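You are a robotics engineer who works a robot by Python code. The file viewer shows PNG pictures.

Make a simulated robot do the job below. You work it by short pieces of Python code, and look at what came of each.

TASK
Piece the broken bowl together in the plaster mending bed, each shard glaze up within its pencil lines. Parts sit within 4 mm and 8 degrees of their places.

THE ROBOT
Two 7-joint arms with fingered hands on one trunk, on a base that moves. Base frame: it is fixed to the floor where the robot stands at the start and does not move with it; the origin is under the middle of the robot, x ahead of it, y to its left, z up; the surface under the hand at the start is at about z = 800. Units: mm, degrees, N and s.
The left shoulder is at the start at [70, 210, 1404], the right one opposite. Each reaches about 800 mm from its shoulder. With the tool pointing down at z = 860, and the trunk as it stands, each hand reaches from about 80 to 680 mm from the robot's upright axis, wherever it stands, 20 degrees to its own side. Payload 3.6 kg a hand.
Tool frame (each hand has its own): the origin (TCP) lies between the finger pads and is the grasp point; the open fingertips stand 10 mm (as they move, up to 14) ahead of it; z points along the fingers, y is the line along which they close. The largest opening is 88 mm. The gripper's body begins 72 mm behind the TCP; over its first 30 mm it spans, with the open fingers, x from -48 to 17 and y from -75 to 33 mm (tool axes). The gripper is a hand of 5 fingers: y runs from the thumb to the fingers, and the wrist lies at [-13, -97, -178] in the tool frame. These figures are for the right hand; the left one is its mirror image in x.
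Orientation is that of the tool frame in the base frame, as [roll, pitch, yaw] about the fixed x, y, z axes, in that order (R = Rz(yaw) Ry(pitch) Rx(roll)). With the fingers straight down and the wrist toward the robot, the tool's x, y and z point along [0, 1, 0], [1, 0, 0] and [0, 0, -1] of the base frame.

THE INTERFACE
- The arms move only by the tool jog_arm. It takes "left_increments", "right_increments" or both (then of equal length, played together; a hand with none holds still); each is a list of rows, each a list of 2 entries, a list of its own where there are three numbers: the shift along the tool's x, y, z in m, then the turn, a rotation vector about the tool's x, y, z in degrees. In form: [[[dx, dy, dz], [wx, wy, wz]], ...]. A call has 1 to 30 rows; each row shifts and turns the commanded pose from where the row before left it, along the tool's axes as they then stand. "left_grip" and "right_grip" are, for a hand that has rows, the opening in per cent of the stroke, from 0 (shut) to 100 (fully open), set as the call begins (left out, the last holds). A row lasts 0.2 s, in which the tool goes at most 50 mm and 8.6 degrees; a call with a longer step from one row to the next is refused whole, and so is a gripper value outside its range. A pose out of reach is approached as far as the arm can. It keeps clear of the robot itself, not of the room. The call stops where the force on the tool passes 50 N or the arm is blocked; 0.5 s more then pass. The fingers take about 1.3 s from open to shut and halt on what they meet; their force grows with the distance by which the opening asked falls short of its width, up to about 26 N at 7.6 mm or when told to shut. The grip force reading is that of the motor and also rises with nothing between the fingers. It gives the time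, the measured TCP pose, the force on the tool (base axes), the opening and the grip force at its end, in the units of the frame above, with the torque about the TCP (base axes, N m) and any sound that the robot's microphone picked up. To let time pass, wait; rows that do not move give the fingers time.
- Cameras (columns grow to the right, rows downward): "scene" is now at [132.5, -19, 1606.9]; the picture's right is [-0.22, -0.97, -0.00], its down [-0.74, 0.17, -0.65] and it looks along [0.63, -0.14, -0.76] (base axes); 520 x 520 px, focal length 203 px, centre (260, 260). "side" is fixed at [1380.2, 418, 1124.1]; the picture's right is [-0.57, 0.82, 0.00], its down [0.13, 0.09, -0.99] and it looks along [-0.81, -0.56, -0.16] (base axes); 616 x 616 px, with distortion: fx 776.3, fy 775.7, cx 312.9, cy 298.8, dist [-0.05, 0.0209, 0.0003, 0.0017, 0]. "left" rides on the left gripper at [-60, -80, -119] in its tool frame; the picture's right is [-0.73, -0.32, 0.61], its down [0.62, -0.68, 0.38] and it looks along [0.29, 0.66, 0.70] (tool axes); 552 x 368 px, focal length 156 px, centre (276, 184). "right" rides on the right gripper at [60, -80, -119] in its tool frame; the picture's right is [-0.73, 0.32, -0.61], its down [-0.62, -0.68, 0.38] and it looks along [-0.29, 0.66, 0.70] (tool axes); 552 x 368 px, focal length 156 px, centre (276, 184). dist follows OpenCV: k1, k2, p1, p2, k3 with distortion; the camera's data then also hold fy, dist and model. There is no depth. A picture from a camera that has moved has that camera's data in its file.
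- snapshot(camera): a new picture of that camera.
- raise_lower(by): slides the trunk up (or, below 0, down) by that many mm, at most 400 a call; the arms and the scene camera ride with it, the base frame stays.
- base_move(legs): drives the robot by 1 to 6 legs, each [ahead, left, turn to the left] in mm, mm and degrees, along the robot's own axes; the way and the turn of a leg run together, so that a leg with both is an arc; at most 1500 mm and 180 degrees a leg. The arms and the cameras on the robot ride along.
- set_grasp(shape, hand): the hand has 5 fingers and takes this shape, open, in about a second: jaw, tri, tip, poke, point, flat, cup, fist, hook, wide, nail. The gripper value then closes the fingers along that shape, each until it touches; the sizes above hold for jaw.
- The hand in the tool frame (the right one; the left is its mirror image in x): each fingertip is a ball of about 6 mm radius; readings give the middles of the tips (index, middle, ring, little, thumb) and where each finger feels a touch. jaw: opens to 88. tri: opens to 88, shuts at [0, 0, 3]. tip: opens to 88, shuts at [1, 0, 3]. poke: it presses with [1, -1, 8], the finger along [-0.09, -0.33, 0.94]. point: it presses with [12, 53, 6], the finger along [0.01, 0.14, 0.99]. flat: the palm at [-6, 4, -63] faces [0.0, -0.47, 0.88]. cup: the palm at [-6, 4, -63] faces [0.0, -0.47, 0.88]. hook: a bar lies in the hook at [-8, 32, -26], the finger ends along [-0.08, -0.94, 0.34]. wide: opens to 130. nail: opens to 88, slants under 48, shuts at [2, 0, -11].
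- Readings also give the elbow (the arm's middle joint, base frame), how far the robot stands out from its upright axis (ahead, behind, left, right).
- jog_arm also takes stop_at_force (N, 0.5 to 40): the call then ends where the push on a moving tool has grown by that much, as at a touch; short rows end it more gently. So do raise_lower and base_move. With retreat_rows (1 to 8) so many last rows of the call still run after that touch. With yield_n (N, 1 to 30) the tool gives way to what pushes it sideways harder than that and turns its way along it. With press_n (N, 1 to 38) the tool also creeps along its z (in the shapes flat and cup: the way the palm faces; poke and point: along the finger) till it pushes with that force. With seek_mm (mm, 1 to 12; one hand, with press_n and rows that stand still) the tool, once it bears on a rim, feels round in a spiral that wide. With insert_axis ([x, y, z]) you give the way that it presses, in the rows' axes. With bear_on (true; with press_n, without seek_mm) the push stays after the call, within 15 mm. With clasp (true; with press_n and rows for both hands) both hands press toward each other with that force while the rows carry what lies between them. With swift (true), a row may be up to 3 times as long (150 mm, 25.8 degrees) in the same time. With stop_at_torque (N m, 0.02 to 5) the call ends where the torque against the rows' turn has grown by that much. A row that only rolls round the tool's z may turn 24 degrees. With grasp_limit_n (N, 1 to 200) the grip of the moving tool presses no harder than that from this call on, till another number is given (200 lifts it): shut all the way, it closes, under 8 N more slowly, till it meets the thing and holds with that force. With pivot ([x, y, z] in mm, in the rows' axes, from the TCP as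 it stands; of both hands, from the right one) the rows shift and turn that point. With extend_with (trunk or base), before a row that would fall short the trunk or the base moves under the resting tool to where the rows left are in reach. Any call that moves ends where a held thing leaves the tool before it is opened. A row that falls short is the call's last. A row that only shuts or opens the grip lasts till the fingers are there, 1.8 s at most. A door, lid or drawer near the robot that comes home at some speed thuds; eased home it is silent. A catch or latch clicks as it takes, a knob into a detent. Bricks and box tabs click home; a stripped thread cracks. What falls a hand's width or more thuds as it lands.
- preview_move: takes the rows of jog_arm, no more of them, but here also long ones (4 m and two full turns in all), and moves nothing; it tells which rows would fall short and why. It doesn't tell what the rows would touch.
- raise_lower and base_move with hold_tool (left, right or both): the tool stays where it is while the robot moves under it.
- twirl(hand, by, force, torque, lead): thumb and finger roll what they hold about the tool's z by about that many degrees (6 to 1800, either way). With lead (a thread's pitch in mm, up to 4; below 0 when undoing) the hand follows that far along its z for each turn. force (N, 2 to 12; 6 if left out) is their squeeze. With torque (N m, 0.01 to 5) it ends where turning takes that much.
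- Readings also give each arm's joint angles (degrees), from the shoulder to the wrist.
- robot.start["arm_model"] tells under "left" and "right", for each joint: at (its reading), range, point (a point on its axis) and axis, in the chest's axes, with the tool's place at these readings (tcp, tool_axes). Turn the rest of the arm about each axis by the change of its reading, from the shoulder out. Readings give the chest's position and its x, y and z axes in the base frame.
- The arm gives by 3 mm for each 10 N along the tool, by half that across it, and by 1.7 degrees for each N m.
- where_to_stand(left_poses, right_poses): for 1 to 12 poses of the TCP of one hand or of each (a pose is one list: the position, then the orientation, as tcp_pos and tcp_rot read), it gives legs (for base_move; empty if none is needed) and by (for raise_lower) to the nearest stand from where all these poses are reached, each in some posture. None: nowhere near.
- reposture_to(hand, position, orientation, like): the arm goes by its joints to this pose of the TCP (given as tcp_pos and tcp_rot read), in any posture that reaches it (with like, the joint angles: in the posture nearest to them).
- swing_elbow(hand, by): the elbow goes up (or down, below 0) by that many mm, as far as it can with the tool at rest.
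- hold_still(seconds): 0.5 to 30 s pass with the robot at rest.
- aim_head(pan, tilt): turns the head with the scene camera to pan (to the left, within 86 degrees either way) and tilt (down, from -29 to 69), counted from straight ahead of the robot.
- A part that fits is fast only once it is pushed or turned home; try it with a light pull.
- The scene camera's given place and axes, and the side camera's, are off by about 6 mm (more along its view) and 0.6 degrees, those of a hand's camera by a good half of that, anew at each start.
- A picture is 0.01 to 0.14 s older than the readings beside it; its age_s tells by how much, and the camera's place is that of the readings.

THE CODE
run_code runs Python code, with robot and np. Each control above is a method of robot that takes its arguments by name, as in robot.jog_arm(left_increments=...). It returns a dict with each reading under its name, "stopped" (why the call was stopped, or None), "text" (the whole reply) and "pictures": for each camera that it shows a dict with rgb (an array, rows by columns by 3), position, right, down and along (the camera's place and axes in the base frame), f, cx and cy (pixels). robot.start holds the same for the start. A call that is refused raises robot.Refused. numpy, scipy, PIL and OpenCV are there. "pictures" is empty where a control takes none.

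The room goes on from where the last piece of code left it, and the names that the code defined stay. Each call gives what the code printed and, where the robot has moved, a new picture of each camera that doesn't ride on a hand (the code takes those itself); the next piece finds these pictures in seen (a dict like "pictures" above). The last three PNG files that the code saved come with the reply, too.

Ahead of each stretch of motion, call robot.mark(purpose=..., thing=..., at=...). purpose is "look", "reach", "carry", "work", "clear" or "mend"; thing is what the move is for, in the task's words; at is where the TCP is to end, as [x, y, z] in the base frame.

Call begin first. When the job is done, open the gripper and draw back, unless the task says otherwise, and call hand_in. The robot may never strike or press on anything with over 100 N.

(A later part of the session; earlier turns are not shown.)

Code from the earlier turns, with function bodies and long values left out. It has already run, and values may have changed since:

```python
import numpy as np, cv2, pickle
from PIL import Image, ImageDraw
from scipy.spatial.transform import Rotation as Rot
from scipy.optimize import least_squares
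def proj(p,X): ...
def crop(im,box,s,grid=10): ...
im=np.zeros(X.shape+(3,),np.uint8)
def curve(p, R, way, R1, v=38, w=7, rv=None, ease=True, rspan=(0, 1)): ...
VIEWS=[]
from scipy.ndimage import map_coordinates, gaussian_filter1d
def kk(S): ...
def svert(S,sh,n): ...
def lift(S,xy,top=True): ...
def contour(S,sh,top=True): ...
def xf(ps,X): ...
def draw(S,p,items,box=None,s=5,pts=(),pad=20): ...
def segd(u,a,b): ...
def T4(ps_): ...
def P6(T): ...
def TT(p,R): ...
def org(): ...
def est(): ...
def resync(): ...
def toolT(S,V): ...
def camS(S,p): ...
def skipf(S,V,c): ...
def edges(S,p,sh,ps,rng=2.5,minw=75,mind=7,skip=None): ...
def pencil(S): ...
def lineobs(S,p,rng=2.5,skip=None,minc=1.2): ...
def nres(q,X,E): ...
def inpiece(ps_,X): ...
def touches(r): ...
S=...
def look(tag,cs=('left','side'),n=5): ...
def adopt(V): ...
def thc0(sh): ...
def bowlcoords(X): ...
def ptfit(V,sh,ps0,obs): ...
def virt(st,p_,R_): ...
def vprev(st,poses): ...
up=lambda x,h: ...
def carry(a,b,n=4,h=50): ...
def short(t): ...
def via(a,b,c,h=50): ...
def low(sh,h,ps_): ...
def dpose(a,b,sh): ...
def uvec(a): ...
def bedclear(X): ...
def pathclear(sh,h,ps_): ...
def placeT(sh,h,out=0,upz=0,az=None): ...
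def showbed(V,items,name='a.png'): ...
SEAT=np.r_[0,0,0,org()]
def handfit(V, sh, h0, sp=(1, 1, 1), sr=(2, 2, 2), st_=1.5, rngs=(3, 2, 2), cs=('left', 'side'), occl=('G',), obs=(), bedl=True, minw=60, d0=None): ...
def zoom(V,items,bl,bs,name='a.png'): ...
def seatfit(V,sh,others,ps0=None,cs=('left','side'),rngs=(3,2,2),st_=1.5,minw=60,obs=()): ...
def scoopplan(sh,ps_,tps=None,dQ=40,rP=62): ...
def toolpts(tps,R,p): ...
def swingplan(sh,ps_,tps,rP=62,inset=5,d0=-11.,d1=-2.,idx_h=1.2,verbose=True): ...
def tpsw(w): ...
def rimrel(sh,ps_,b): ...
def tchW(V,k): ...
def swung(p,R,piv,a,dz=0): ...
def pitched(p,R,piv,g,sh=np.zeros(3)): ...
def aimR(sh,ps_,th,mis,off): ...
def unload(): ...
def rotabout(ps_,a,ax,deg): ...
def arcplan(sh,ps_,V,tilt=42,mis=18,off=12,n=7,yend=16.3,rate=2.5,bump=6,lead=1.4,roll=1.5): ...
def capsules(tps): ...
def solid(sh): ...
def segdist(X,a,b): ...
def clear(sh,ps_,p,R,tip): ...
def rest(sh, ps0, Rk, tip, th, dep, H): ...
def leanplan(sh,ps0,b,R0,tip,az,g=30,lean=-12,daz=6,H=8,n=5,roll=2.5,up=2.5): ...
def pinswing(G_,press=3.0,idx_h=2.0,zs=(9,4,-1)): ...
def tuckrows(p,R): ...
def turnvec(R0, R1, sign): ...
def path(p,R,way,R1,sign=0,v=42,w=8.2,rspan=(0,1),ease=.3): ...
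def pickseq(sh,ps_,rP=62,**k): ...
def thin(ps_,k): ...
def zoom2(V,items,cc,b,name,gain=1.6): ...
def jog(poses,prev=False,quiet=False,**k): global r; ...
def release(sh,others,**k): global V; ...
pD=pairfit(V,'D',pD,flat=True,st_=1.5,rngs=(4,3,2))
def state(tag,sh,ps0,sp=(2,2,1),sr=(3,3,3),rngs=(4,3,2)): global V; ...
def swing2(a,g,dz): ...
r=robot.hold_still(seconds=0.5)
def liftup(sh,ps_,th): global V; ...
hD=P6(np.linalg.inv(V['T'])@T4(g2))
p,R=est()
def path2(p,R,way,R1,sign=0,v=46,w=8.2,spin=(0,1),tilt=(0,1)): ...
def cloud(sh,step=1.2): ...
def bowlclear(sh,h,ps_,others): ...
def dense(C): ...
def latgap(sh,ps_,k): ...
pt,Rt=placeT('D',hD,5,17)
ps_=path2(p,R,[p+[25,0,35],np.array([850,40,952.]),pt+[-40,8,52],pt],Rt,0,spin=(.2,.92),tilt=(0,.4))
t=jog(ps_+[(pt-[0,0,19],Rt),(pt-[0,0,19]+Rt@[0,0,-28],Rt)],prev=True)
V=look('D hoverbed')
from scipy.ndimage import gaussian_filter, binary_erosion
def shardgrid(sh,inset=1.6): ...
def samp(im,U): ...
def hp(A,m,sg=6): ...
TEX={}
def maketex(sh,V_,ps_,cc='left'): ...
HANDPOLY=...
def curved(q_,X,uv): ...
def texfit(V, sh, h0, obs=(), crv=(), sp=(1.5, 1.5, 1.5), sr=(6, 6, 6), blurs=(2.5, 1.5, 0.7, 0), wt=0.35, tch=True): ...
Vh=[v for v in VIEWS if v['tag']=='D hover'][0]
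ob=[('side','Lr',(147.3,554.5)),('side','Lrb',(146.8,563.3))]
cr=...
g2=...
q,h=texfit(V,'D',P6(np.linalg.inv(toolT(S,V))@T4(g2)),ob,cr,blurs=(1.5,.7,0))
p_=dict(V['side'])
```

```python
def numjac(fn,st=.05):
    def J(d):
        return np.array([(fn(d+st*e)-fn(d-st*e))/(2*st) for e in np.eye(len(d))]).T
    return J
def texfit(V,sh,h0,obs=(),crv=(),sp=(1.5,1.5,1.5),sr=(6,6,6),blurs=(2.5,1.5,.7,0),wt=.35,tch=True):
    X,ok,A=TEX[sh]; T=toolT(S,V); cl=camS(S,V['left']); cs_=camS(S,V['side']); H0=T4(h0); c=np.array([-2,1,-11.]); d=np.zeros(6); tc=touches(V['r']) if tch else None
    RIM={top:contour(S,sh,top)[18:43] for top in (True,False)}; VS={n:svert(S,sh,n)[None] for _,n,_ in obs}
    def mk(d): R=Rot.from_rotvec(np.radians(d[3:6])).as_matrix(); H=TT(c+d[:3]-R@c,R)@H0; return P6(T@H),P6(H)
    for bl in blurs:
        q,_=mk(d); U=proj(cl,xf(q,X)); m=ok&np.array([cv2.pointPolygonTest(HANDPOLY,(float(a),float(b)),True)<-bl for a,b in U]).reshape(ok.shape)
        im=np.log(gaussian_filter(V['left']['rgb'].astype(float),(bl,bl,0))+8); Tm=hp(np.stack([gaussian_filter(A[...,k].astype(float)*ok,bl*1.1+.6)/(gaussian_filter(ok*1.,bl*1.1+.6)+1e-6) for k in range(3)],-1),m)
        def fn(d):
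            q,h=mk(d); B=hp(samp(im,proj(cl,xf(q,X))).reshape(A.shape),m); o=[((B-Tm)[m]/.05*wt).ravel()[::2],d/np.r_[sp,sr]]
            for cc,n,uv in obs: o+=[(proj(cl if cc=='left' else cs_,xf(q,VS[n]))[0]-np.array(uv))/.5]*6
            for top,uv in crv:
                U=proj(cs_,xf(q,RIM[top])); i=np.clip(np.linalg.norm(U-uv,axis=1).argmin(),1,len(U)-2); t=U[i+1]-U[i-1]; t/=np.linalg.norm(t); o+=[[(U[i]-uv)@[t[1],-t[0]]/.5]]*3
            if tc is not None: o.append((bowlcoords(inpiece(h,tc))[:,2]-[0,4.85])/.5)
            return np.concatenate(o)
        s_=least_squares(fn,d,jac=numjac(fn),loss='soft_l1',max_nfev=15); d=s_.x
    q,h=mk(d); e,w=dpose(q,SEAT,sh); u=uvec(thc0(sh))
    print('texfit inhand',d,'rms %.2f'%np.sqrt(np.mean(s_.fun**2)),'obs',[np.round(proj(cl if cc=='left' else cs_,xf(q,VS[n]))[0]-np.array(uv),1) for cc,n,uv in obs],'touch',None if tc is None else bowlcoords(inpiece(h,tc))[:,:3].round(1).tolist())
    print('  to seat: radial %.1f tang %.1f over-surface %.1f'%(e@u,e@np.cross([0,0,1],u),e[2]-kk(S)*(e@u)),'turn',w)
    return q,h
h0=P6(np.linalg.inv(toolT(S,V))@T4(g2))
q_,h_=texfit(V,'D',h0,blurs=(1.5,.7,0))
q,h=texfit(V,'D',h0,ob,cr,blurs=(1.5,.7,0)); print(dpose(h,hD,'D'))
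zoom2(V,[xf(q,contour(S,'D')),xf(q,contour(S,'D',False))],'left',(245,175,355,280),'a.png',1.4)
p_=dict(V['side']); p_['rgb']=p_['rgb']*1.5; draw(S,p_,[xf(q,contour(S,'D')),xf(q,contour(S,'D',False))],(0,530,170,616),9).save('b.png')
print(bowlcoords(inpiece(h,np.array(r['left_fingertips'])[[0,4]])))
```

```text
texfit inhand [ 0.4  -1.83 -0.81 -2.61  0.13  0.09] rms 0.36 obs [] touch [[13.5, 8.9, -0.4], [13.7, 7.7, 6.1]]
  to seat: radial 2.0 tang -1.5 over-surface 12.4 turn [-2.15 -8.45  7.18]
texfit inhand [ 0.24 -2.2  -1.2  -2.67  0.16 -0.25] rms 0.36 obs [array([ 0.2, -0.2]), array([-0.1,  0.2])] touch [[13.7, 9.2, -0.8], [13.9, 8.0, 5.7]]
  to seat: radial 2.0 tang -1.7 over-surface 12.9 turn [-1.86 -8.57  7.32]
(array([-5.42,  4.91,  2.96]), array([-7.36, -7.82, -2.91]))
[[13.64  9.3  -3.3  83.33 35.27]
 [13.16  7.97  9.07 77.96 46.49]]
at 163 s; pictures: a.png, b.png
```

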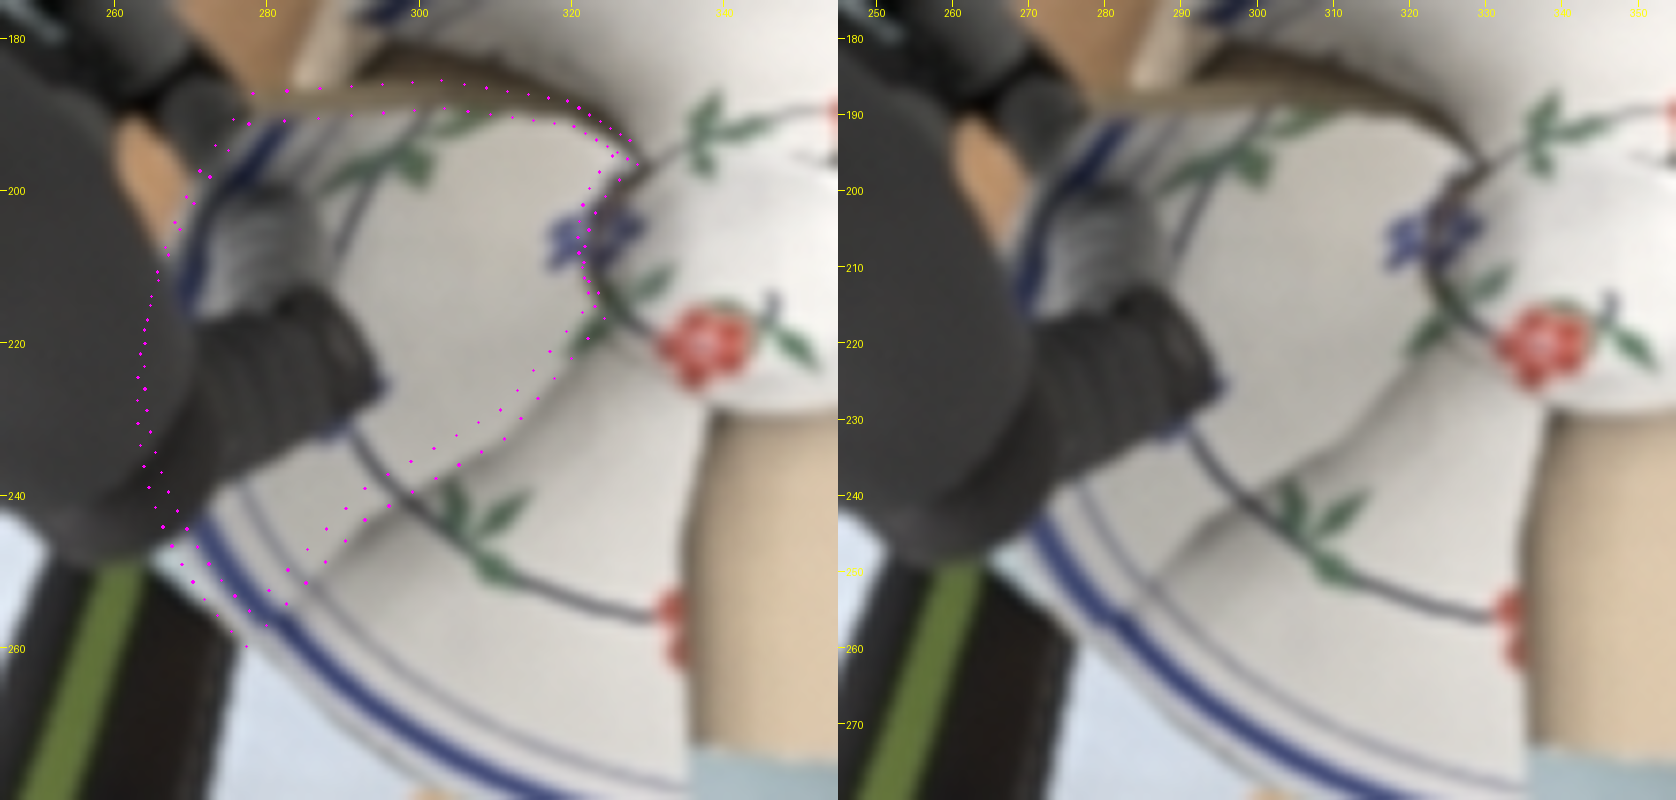

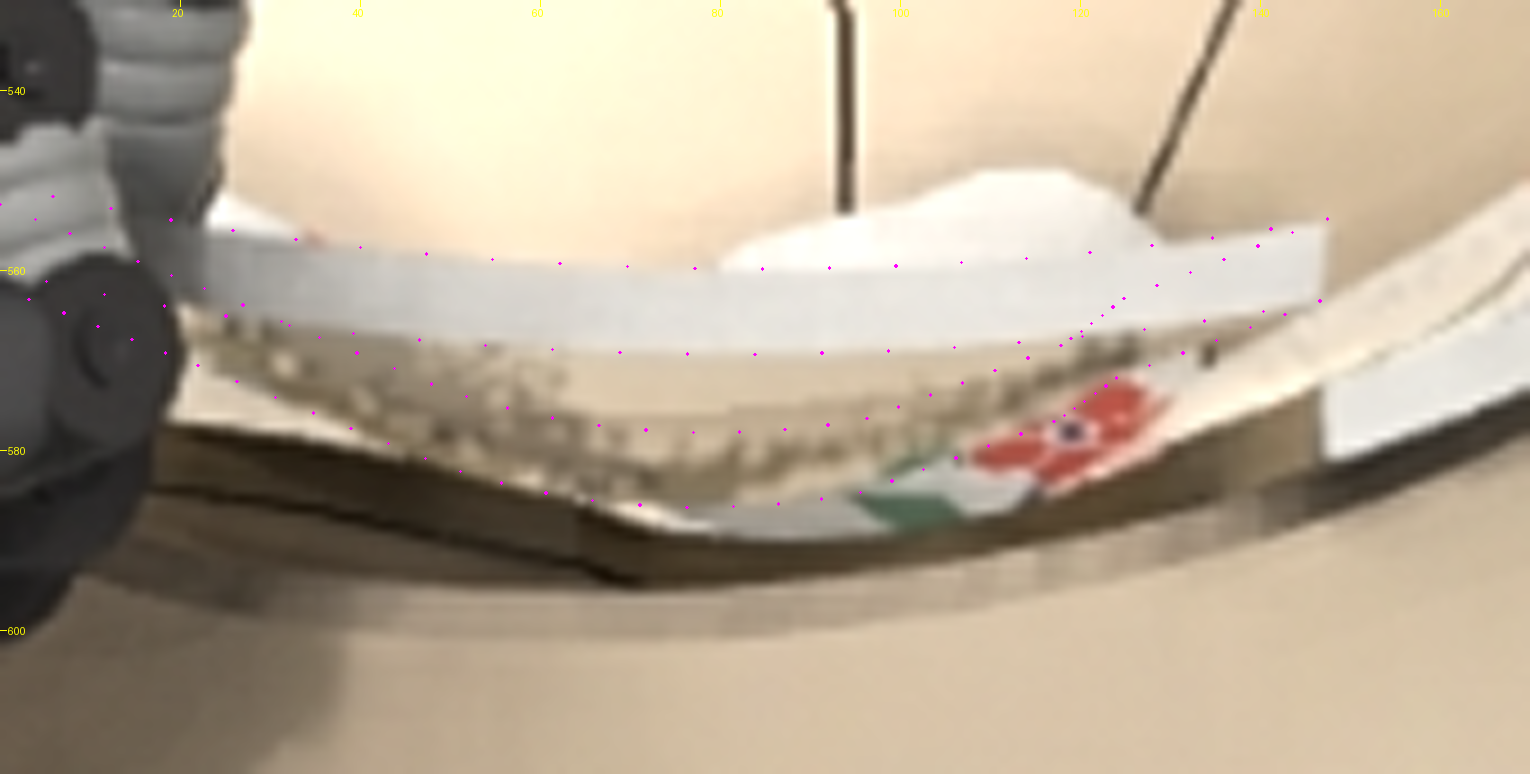

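```python
Vc=[v for v in VIEWS if v['tag']=='C released'][0]
S['bC']=seatfit(Vc,'C',('G','F'),cs=('left',),obs=[('side','Rr',(147,572.8)),('side','Rrb',(147.4,581.5))])
for out in (0,1,2,4): print(out,[(tg,[round(latgap('D',np.r_[0,0,0,org()+uvec(33)*out+uvec(123)*tg],k),1) for k in 'FCG']) for tg in (-.5,0,.5)])
adopt(V); hD=h; p,R=est(); pt,Rt=placeT('D',hD,4,7); print(pt-p,np.degrees(Rot.from_matrix(Rt@R.T).as_rotvec()))
ps_=curve(p,R,[pt],Rt,v=4,w=3.5,rspan=(0,.8)); print(bowlclear('D',hD,ps_,'GFC'),pathclear('D',hD,ps_))
p2,R2=placeT('D',hD,0,-1); t=jog(ps_+[(p2,R2),(p2+R2@[0,0,-28],R2)],prev=True); print(t[:300])
```

```text
seat C tool [-0.65 -0.7   0.51  0.12 -0.03 -0.08] n [34] 17 [42, 50] rms 0.52 | radial 0.8 tang -0.1 over -0.2 turn [-0.19 -0.86  0.94]
0 [(-0.5, [0.9, 0.5, 0.4]), (0, [1.3, 0.1, 0.6]), (0.5, [1.6, -0.2, 0.3])]
1 [(-0.5, [1.5, 1.2, 1.2]), (0, [2.0, 0.9, 1.4]), (0.5, [2.3, 0.5, 1.1])]
2 [(-0.5, [1.7, 1.9, 2.0]), (0, [2.2, 1.6, 2.3]), (0.5, [2.7, 1.3, 2.0])]
4 [(-0.5, [2.2, 2.9, 3.6]), (0, [2.7, 2.4, 3.9]), (0.5, [3.2, 1.9, 3.8])]
[ 1.34 -0.17 -7.68] [ 1.86  8.57 -7.32]
[[ 1.  2.  4.  3.  3.]
 [16. 15. 14. 14. 14.]] [6.56 7.43 8.37 8.3  7.  ]
every row is in reach
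left fingertips at the last pose, as now bent (base frame): [[1156.0, 20.0, 883.0], [1186.0, 20.0, 910.0], [1193.0, 32.0, 917.0], [1198.0, 41.0, 920.0], [1151.0, 18.0, 894.0]]
at 163 s; pictures: scene, side
```

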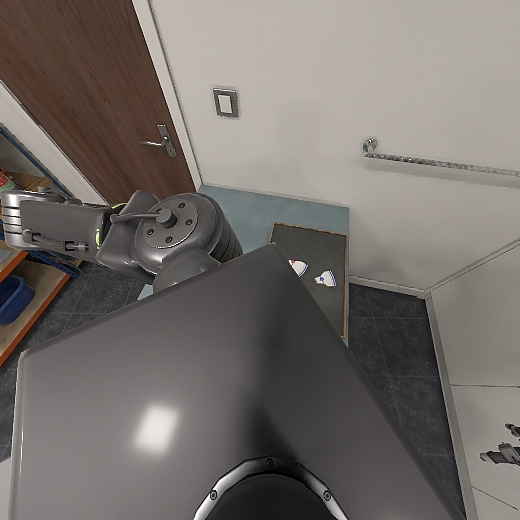

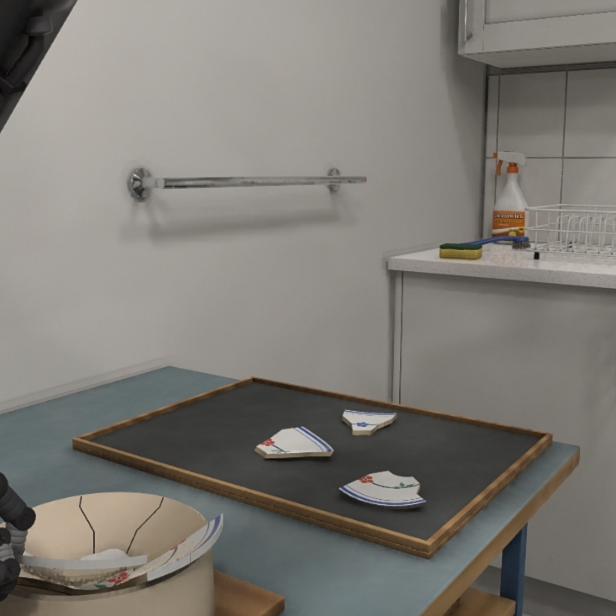

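```python
ps_=curve(p,R,[p+[.5,0,0],pt+[0,0,3],pt],Rt,v=4,w=3.5,rspan=(0,.7)); print(bowlclear('D',hD,ps_,'GFC'))
robot.mark(purpose='carry',thing='shard of the bowl (over its pencil lines)',at=pt.round().tolist())
jog(ps_)
def toolfit(V,sh,h,others,st_=1.5):
    # this view's tool pose from the pencil lines and the seated pieces
    PX=np.vstack(pencil(S)); S2=dict(S); d=np.zeros(6); OC=[xf(S['b'+k],contour(S,k)) for k in others]
    def polyskip(items,m):
        pgs=[proj(camS(S2,V['left']),X).astype(np.float32) for X in items]; return lambda u:any(cv2.pointPolygonTest(pg,(float(u[0]),float(u[1])),True)>-m for pg in pgs)
    for rg in (3,2,2):
        S2[V['id']]=d; q=P6(toolT(S2,V)@T4(h)); me=[xf(q,contour(S,sh)),xf(q,contour(S,sh,False))]; s1=skipf(S2,V,'left'); s2=polyskip(me+OC,6)
        LEn=lineobs(S2,V['left'],rg,lambda i,u:s1(i,u) or s2(u)); OE=[]
        for j,k in enumerate(others):
            s3=polyskip(me+OC[:j]+OC[j+1:],4); OE.append(edges(S2,V['left'],k,S['b'+k],rg,skip=lambda i,u:s1(i,u) or s3(u)))
        def fn(d):
            S2[V['id']]=d; cm=camS(S2,V['left']); return np.concatenate([d/np.r_[[st_]*3,[.25]*3],nres(cm,PX,LEn)/.5]+[(nres(cm,Xo,E)+S['bias'][1]*.5)/1. for Xo,E in zip(OC,OE)])
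        s_=least_squares(fn,d,loss='cauchy',f_scale=1.5); d=s_.x
    S[V['id']]=d.copy(); print('tool',d,'n',len(LEn),[len(e) for e in OE],'rms %.2f'%np.sqrt(np.mean(s_.fun**2)))
def check(tag,sh,h,others,bl,bs):
    global V
    V=look(tag); toolfit(V,sh,h,others); q,h=texfit(V,sh,h,blurs=(1.5,.7,0),sr=(3,3,3))
    print('gaps',{k:round(latgap(sh,q,k),1) for k in others})
    zoom2(V,[xf(q,contour(S,sh))],'left',bl,'a.png',1.4)
    p_=dict(V['side']); p_['rgb']=p_['rgb']*1.4; draw(S,p_,[xf(q,contour(S,sh)),xf(q,contour(S,sh,False))],bs,min(1500/(bs[2]-bs[0]),800/(bs[3]-bs[1]))).save('b.png'); return q,h
q,h=check('D over','D',hD,'GFC',(245,170,355,275),(0,530,170,616))
```

```text
[[ 2.  3.  4.  4.  3.  3.]
 [16. 15. 14. 13. 14. 14.]]
t 164.8 stop None pos [1120.7, 35.1, 885.4] rot [-115.7, -9.3, 79.6] F [1.1, -0.5, -0.2] T [0.01, -0.02, -0.02] w 2.2 ff 13.2
  q [114.7, 137.4, -147.7, 58.9, -66.4, 70.3, -130.4] tips [-3.0, 7.9, -11.2] [-3.9, -4.5, -12.0] base [760.8, 435.6, -138.6] chest [759.4, 434.0, 1361.0] {'left_touch': [[-3.3, 5.3, -11.0], None, None, None, [-3.0, -1.4, -11.8]]}
  err [1.05 0.24 0.08] [-0.08  0.02 -0.29] rows 6 meanF None
tool [-1.25  0.52  0.31  0.01 -0.01 -0.27] n 17 [32, 47, 20] rms 0.45
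texfit inhand [-0.12 -0.36 -0.37 -0.62 -0.75 -0.37] rms 0.34 obs [] touch [[13.8, 9.8, -1.0], [13.9, 8.3, 5.6]]
  to seat: radial 3.3 tang 0.3 over-surface 7.7 turn [-0.12 -0.75  0.38]
gaps {'G': 3.3, 'F': 2.9, 'C': 2.0}
at 165 s; pictures: scene, side, a.png, b.png
```

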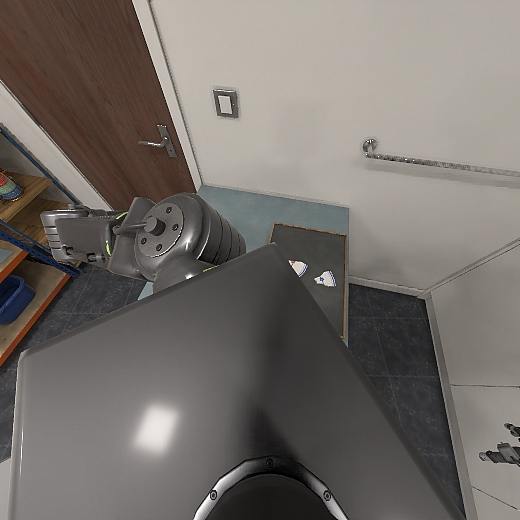

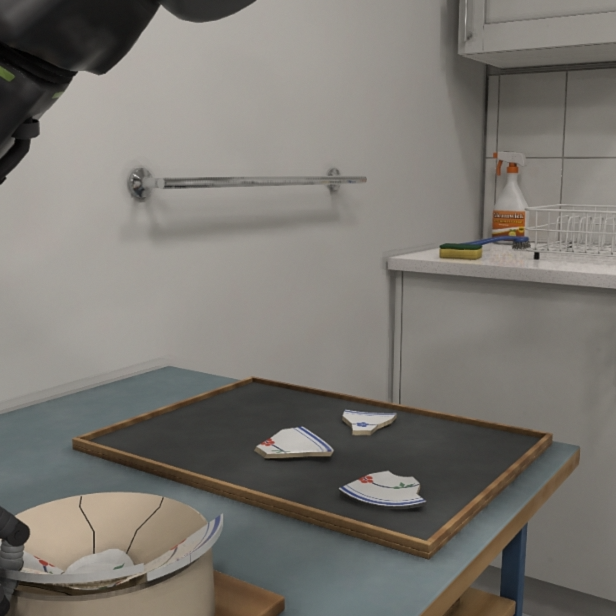

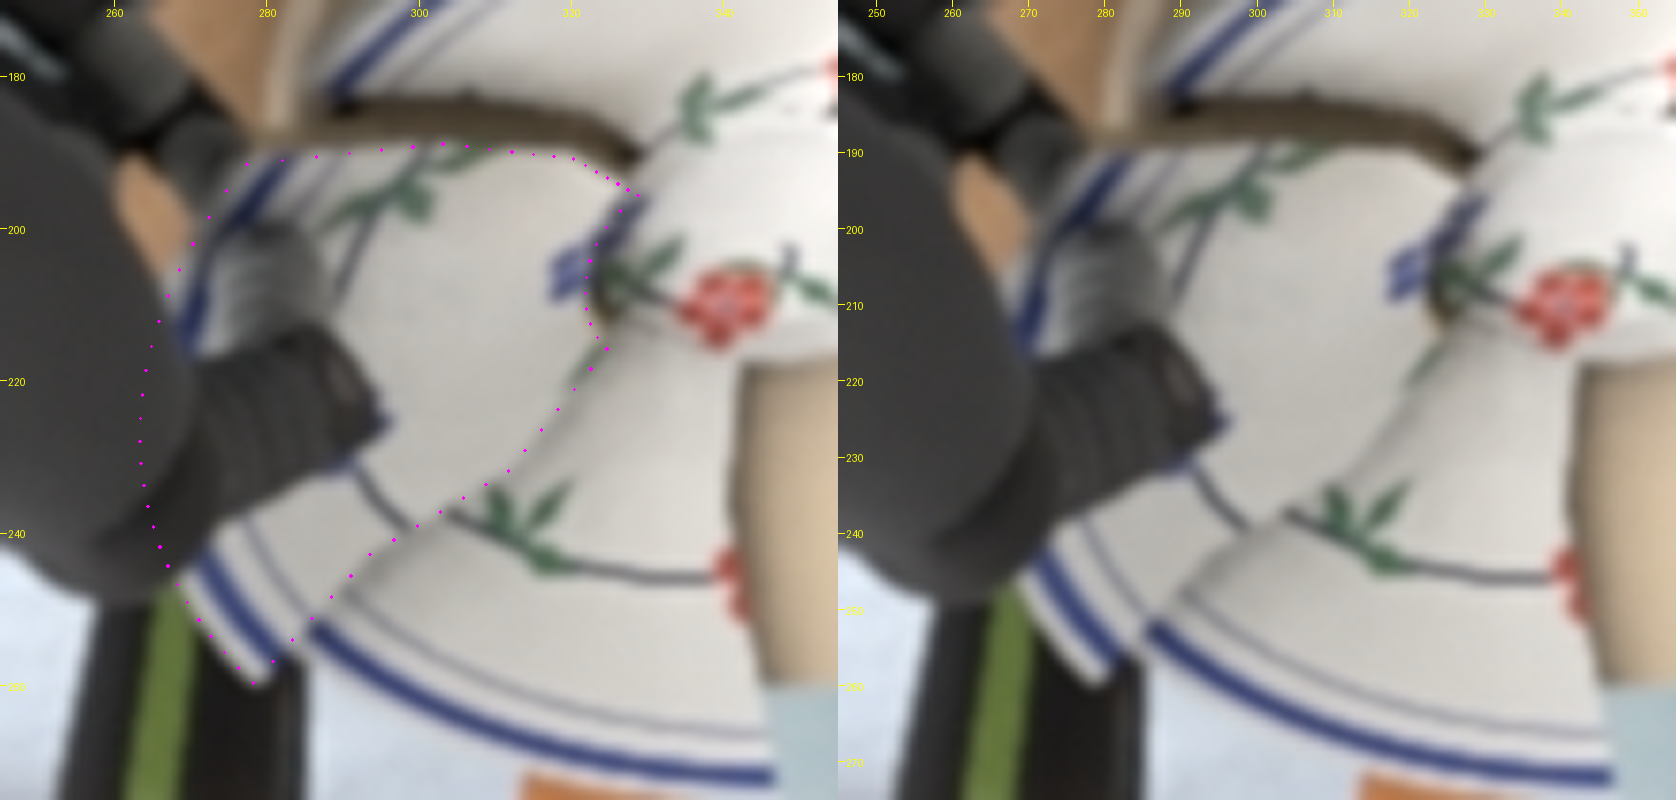

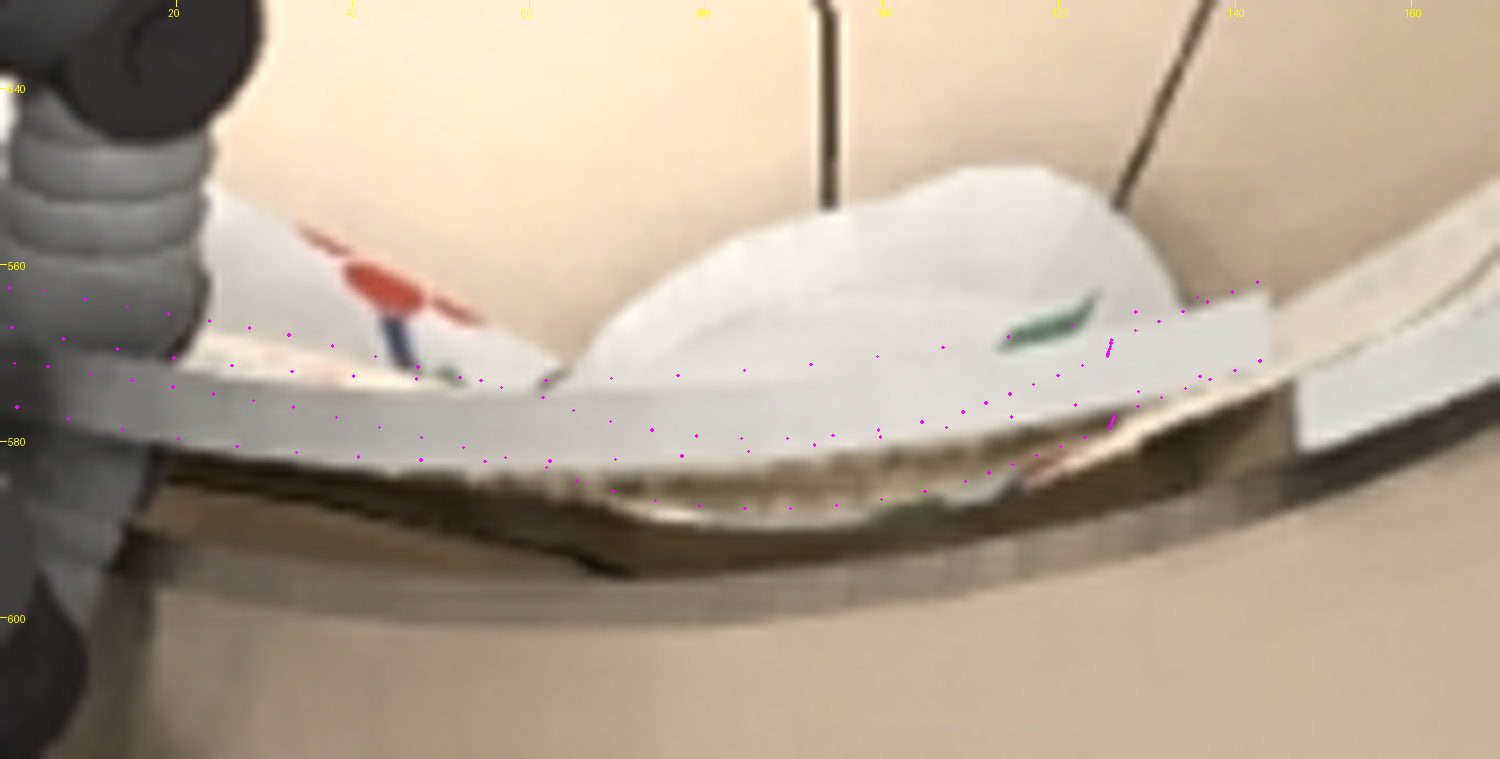

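```python
q,h=texfit(V,'D',h,[('side','Lr',(143.6,563.0))],[(True,(30,573.4)),(True,(55,574.6)),(True,(85,573.3)),(False,(40,582.6)),(False,(80,582.4))],blurs=(.7,0),sr=(3,3,3))
adopt(V); hD=h; tg=uvec(123)*-0.3
W_=[(placeT('D',hD,o,u)[0]+tg,placeT('D',hD,o,u)[1]) for o,u in ((3.5,5.5),(3.5,3),(3,1),(2,.3),(1,0),(.7,-.4))]
assert jog(W_,prev=True).startswith('every')
robot.mark(purpose='carry',thing='shard of the bowl (set it within its pencil lines)',at=W_[-1][0].round().tolist())
jog(W_+[W_[-1]]*2,stop_at_force=2.5)
q,h=check('D down','D',hD,'GFC',(245,170,355,275),(0,530,170,616))
```

```text
texfit inhand [0.24 0.61 0.8  0.21 0.05 0.02] rms 0.35 obs [array([-0.1, -0. ])] touch [[13.4, 9.1, -0.4], [13.5, 7.7, 6.2]]
  to seat: radial 3.2 tang 0.9 over-surface 7.0 turn [-0.08 -0.54  0.37]
t 166.5 stop None pos [1120.8, 31.2, 875.7] rot [-115.4, -9.1, 79.0] F [-0.7, -0.1, -0.2] T [-0.01, 0.0, -0.02] w 2.2 ff 13.1
  q [118.8, 137.8, -147.8, 55.4, -69.1, 72.2, -131.7] tips [-3.0, 7.9, -11.2] [-3.9, -4.5, -12.0] base [760.8, 435.6, -138.6] chest [759.3, 434.0, 1361.0] {'left_touch': [[-3.3, 4.2, -10.9], None, None, None, [-2.9, -0.6, -12.1]]}
  err [ 3.47 -1.47 -0.66] [-0.31 -0.18 -0.13] rows 8 meanF [-0.31, 0.36, -0.04]
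tool [-0.47 -0.29  0.59 -0.1   0.    0.02] n 17 [32, 31, 26] rms 0.42
texfit inhand [-0.21 -0.5  -0.6  -0.24  0.26 -0.25] rms 0.35 obs [] touch [[13.7, 9.6, 0.2], [13.8, 7.9, 4.9]]
  to seat: radial 0.7 tang -1.3 over-surface 0.6 turn [ 0.13 -0.3  -0.18]
gaps {'G': 0.7, 'F': 0.7, 'C': 1.6}
at 167 s; pictures: scene, side, a.png, b.png
```

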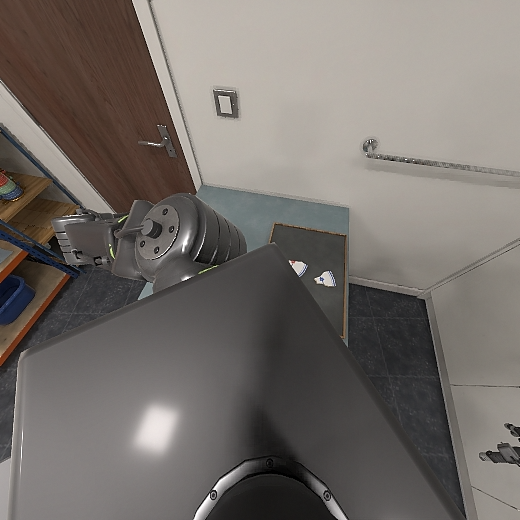

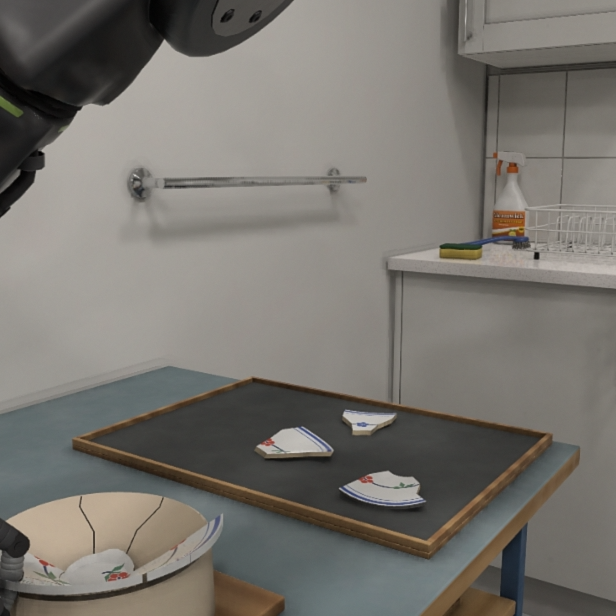

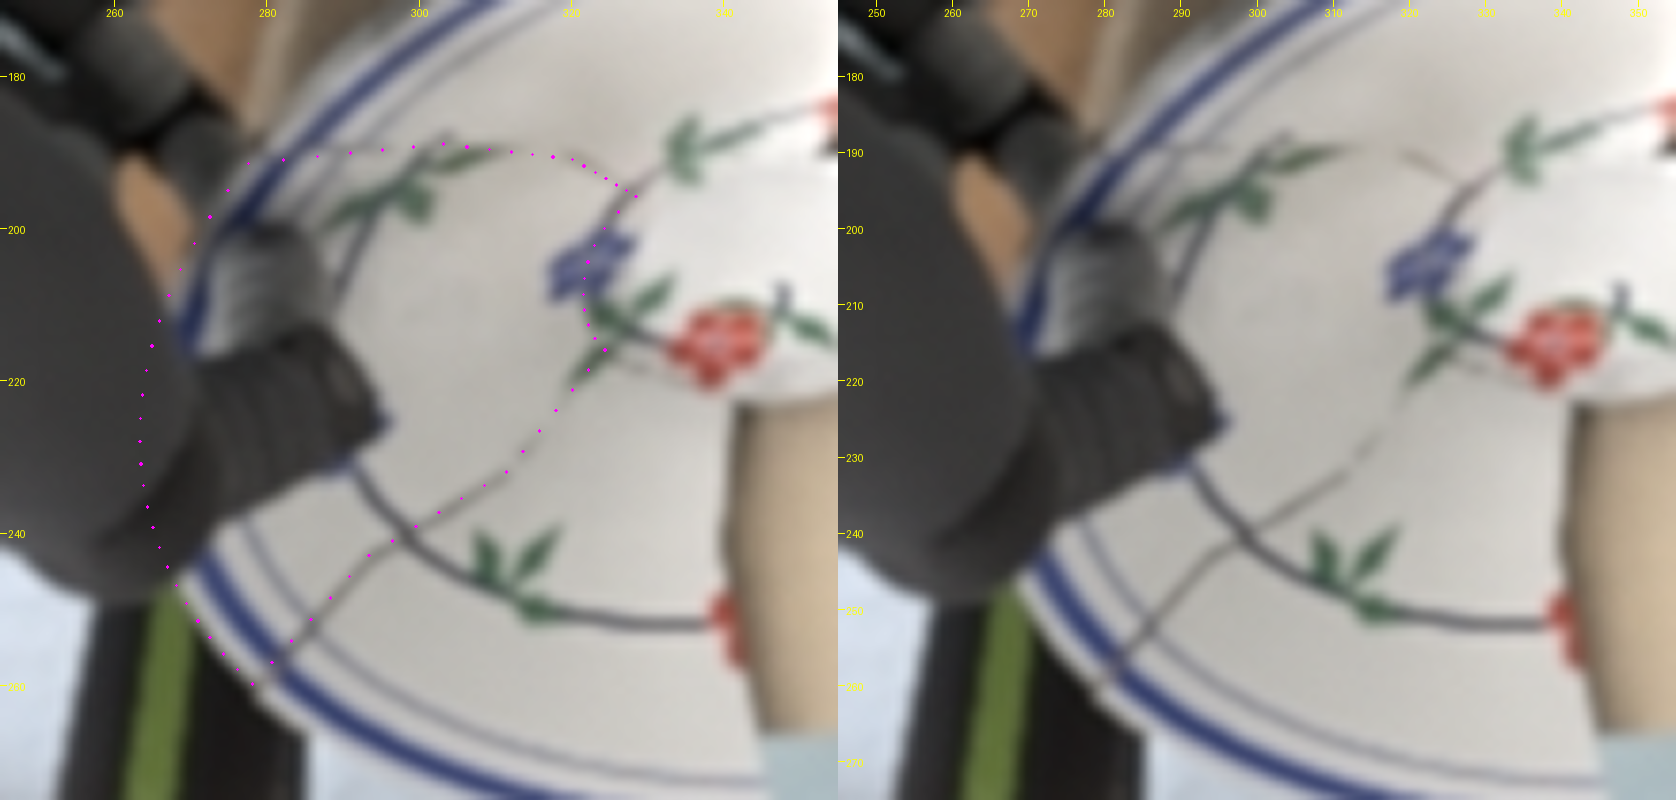

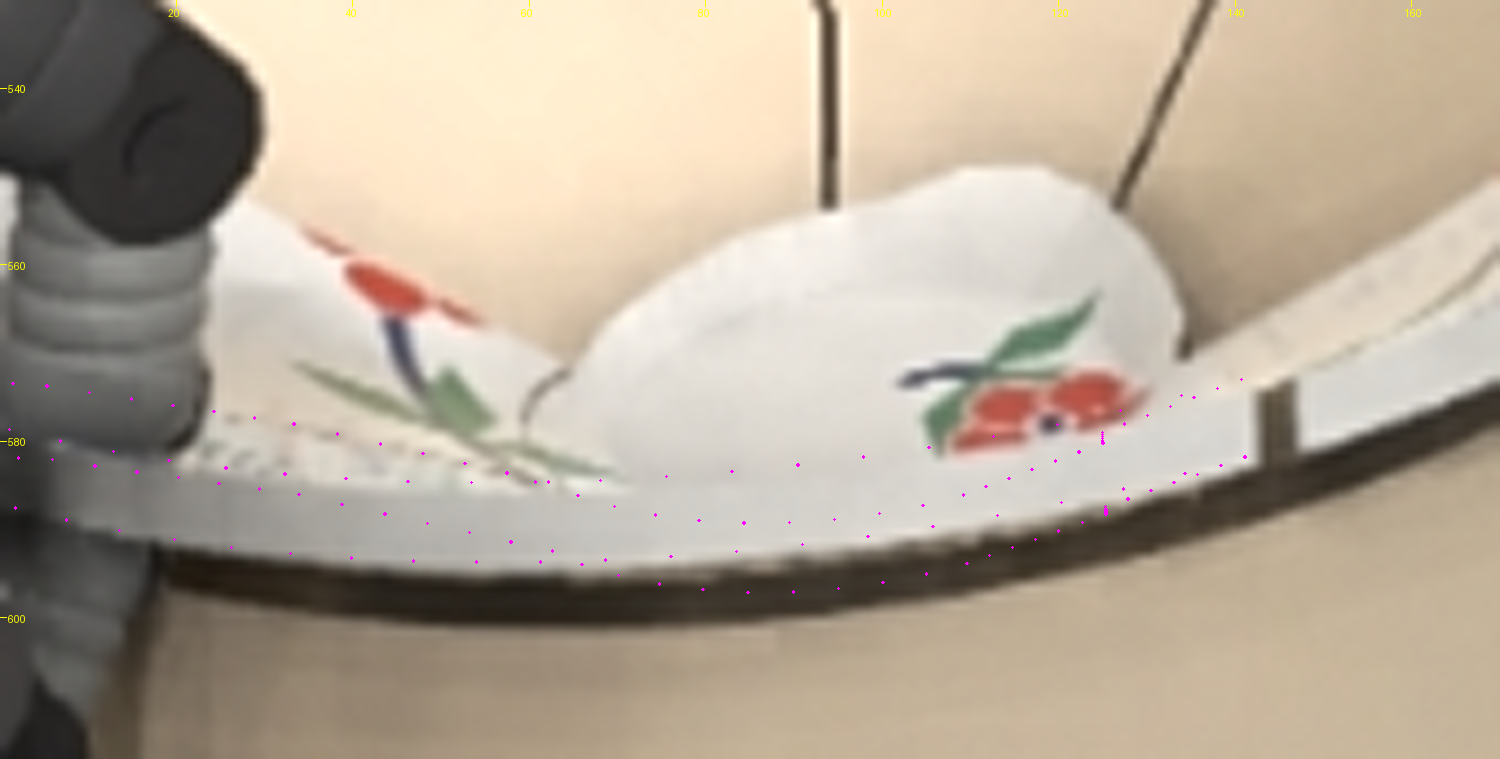

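```python
import inspect
adopt(V); S['bD']=q.copy(); q=release('D',('G','F','C'),cs=('left',)); print(q); print(r['text'][:1500])
```

```text
t 169.4 stop None pos [1150.1, 23.7, 904.7] rot [-115.3, -9.1, 79.1] F [-0.6, 0.6, -0.1] T [0.0, -0.05, -0.01] w 25.5 ff 0.0
  q [116.4, 135.5, -144.5, 50.7, -66.8, 76.8, -135.1] tips [-1.4, 18.9, -9.6] [-2.2, -19.7, -10.6] base [760.8, 435.6, -138.6] chest [759.3, 434.2, 1361.0] {}
  err [ 3.7  -0.53 -0.01] [-0.13 -0.07  0.  ] rows 6 meanF None
seat D tool [ 1.85 -1.28 -1.7  -0.    1.83 -0.2 ] n [13] 17 [32, 28, 22] rms 1.13 | radial 6.4 tang -3.5 over -0.5 turn [-0.12 -0.55 -2.54]
[  -0.     -0.01   -0.04 1054.32   10.79  840.87]
time: 169.4
left_tcp_pos: [1150.1, 23.7, 904.7]
left_tcp_rot: [-115.3, -9.1, 79.1]
left_contact_force: [-0.6, 0.6, -0.1]
left_wrist_torque: [0.0, -0.05, -0.01]
left_gripper_width: 25.5
left_finger_force: 0.0
left_shape: nail
left_fingertips: [[-1.4, 18.9, -9.6], [6.9, -3.6, -40.1], [21.2, -6.1, -47.6], [30.1, -7.0, -51.9], [-2.2, -19.7, -10.6]]
left_joint angles: [116.4, 135.5, -144.5, 50.7, -66.8, 76.8, -135.1]
left_elbow: [1127.9, 176.1, 1248.6]
right_tcp_pos: [200.1, 333.9, 963.4]
right_tcp_rot: [179.9, 0.0, -49.0]
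right_contact_force: [-0.4, -0.1, -0.3]
right_wrist_torque: [-0.03, -0.02, 0.02]
right_gripper_width: 87.7
right_finger_force: 0.0
right_shape: jaw
right_fingertips: [[5.0, 48.7, 1.9], [-9.3, 50.4, 2.8], [-22.8, 49.6, 0.5], [-36.6, 47.7, -16.0], [0.9, -50.0, 0.5]]
right_joint angles: [3.5, 38.8, -13.9, 107.7, 24.6, -64.4, 24.2]
right_elbow: [412.4, 661.9, 1117.2]
left joints allow a turn about the tool's z of: [30.0, 0.0]
trunk travel left (down, up): [-896.0, 44.0]
robot x, y, heading: [760.8, 435.6, -138.6]
stands out: [551.0, 267.0, 718.0, 472.0]
chest position: [759.3, 434.2, 1361.0]
chest axes: [[-0.754, -0.6568, -0.0001], [0.6568, -0.754, -0.0007], [0.0004, -0.0006, 1.0]]
head pan, tilt: [62.0, 59.9]
at 169 s; pictures: scene, side, a.png
```

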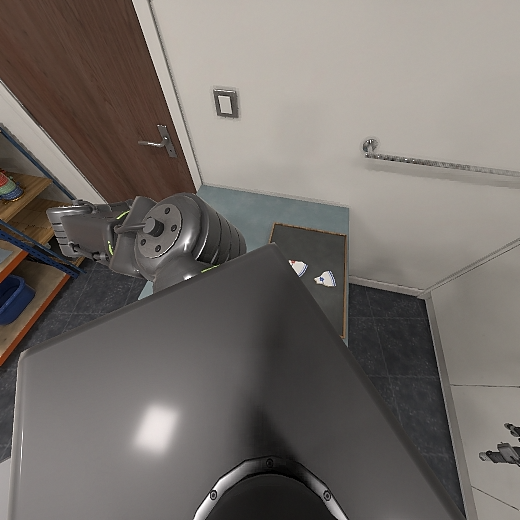

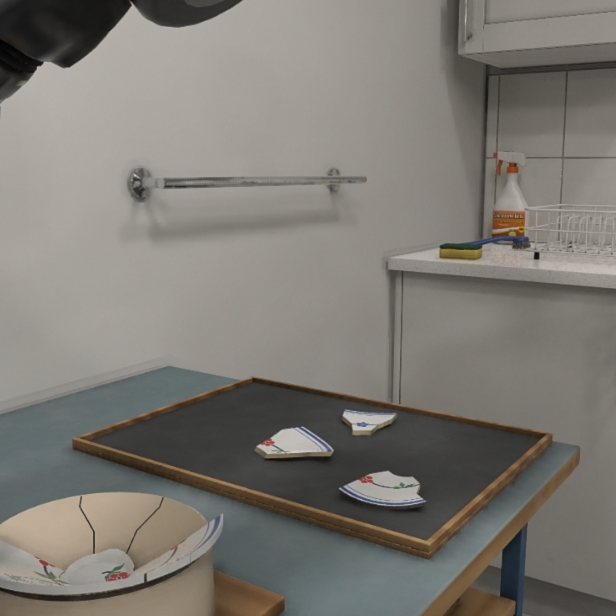

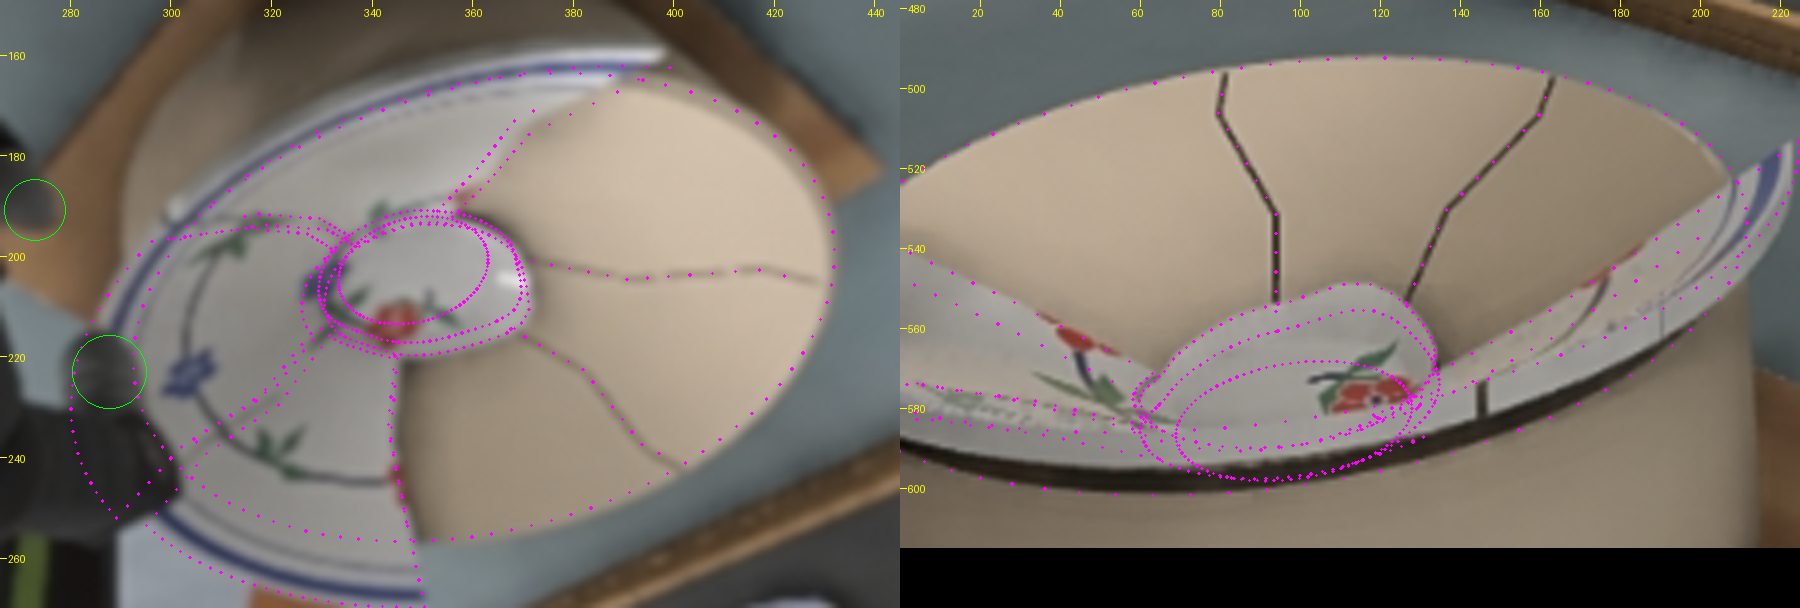

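```python
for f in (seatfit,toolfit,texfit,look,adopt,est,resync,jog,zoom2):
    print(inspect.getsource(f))
from PIL import Image
im=Image.fromarray(V['left']['rgb'].astype('uint8')).crop((260,140,450,290)).resize((1330,1050),Image.LANCZOS); im.save('a.png')
im=Image.fromarray(np.clip(V['side']['rgb']*1.4,0,255).astype('uint8')).crop((0,470,240,616)).resize((1440,876),Image.LANCZOS); im.save('b.png')
```

```text
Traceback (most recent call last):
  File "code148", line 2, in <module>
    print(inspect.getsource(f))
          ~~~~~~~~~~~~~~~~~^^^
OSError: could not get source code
at 169 s; pictures: none, as the robot has not moved
```

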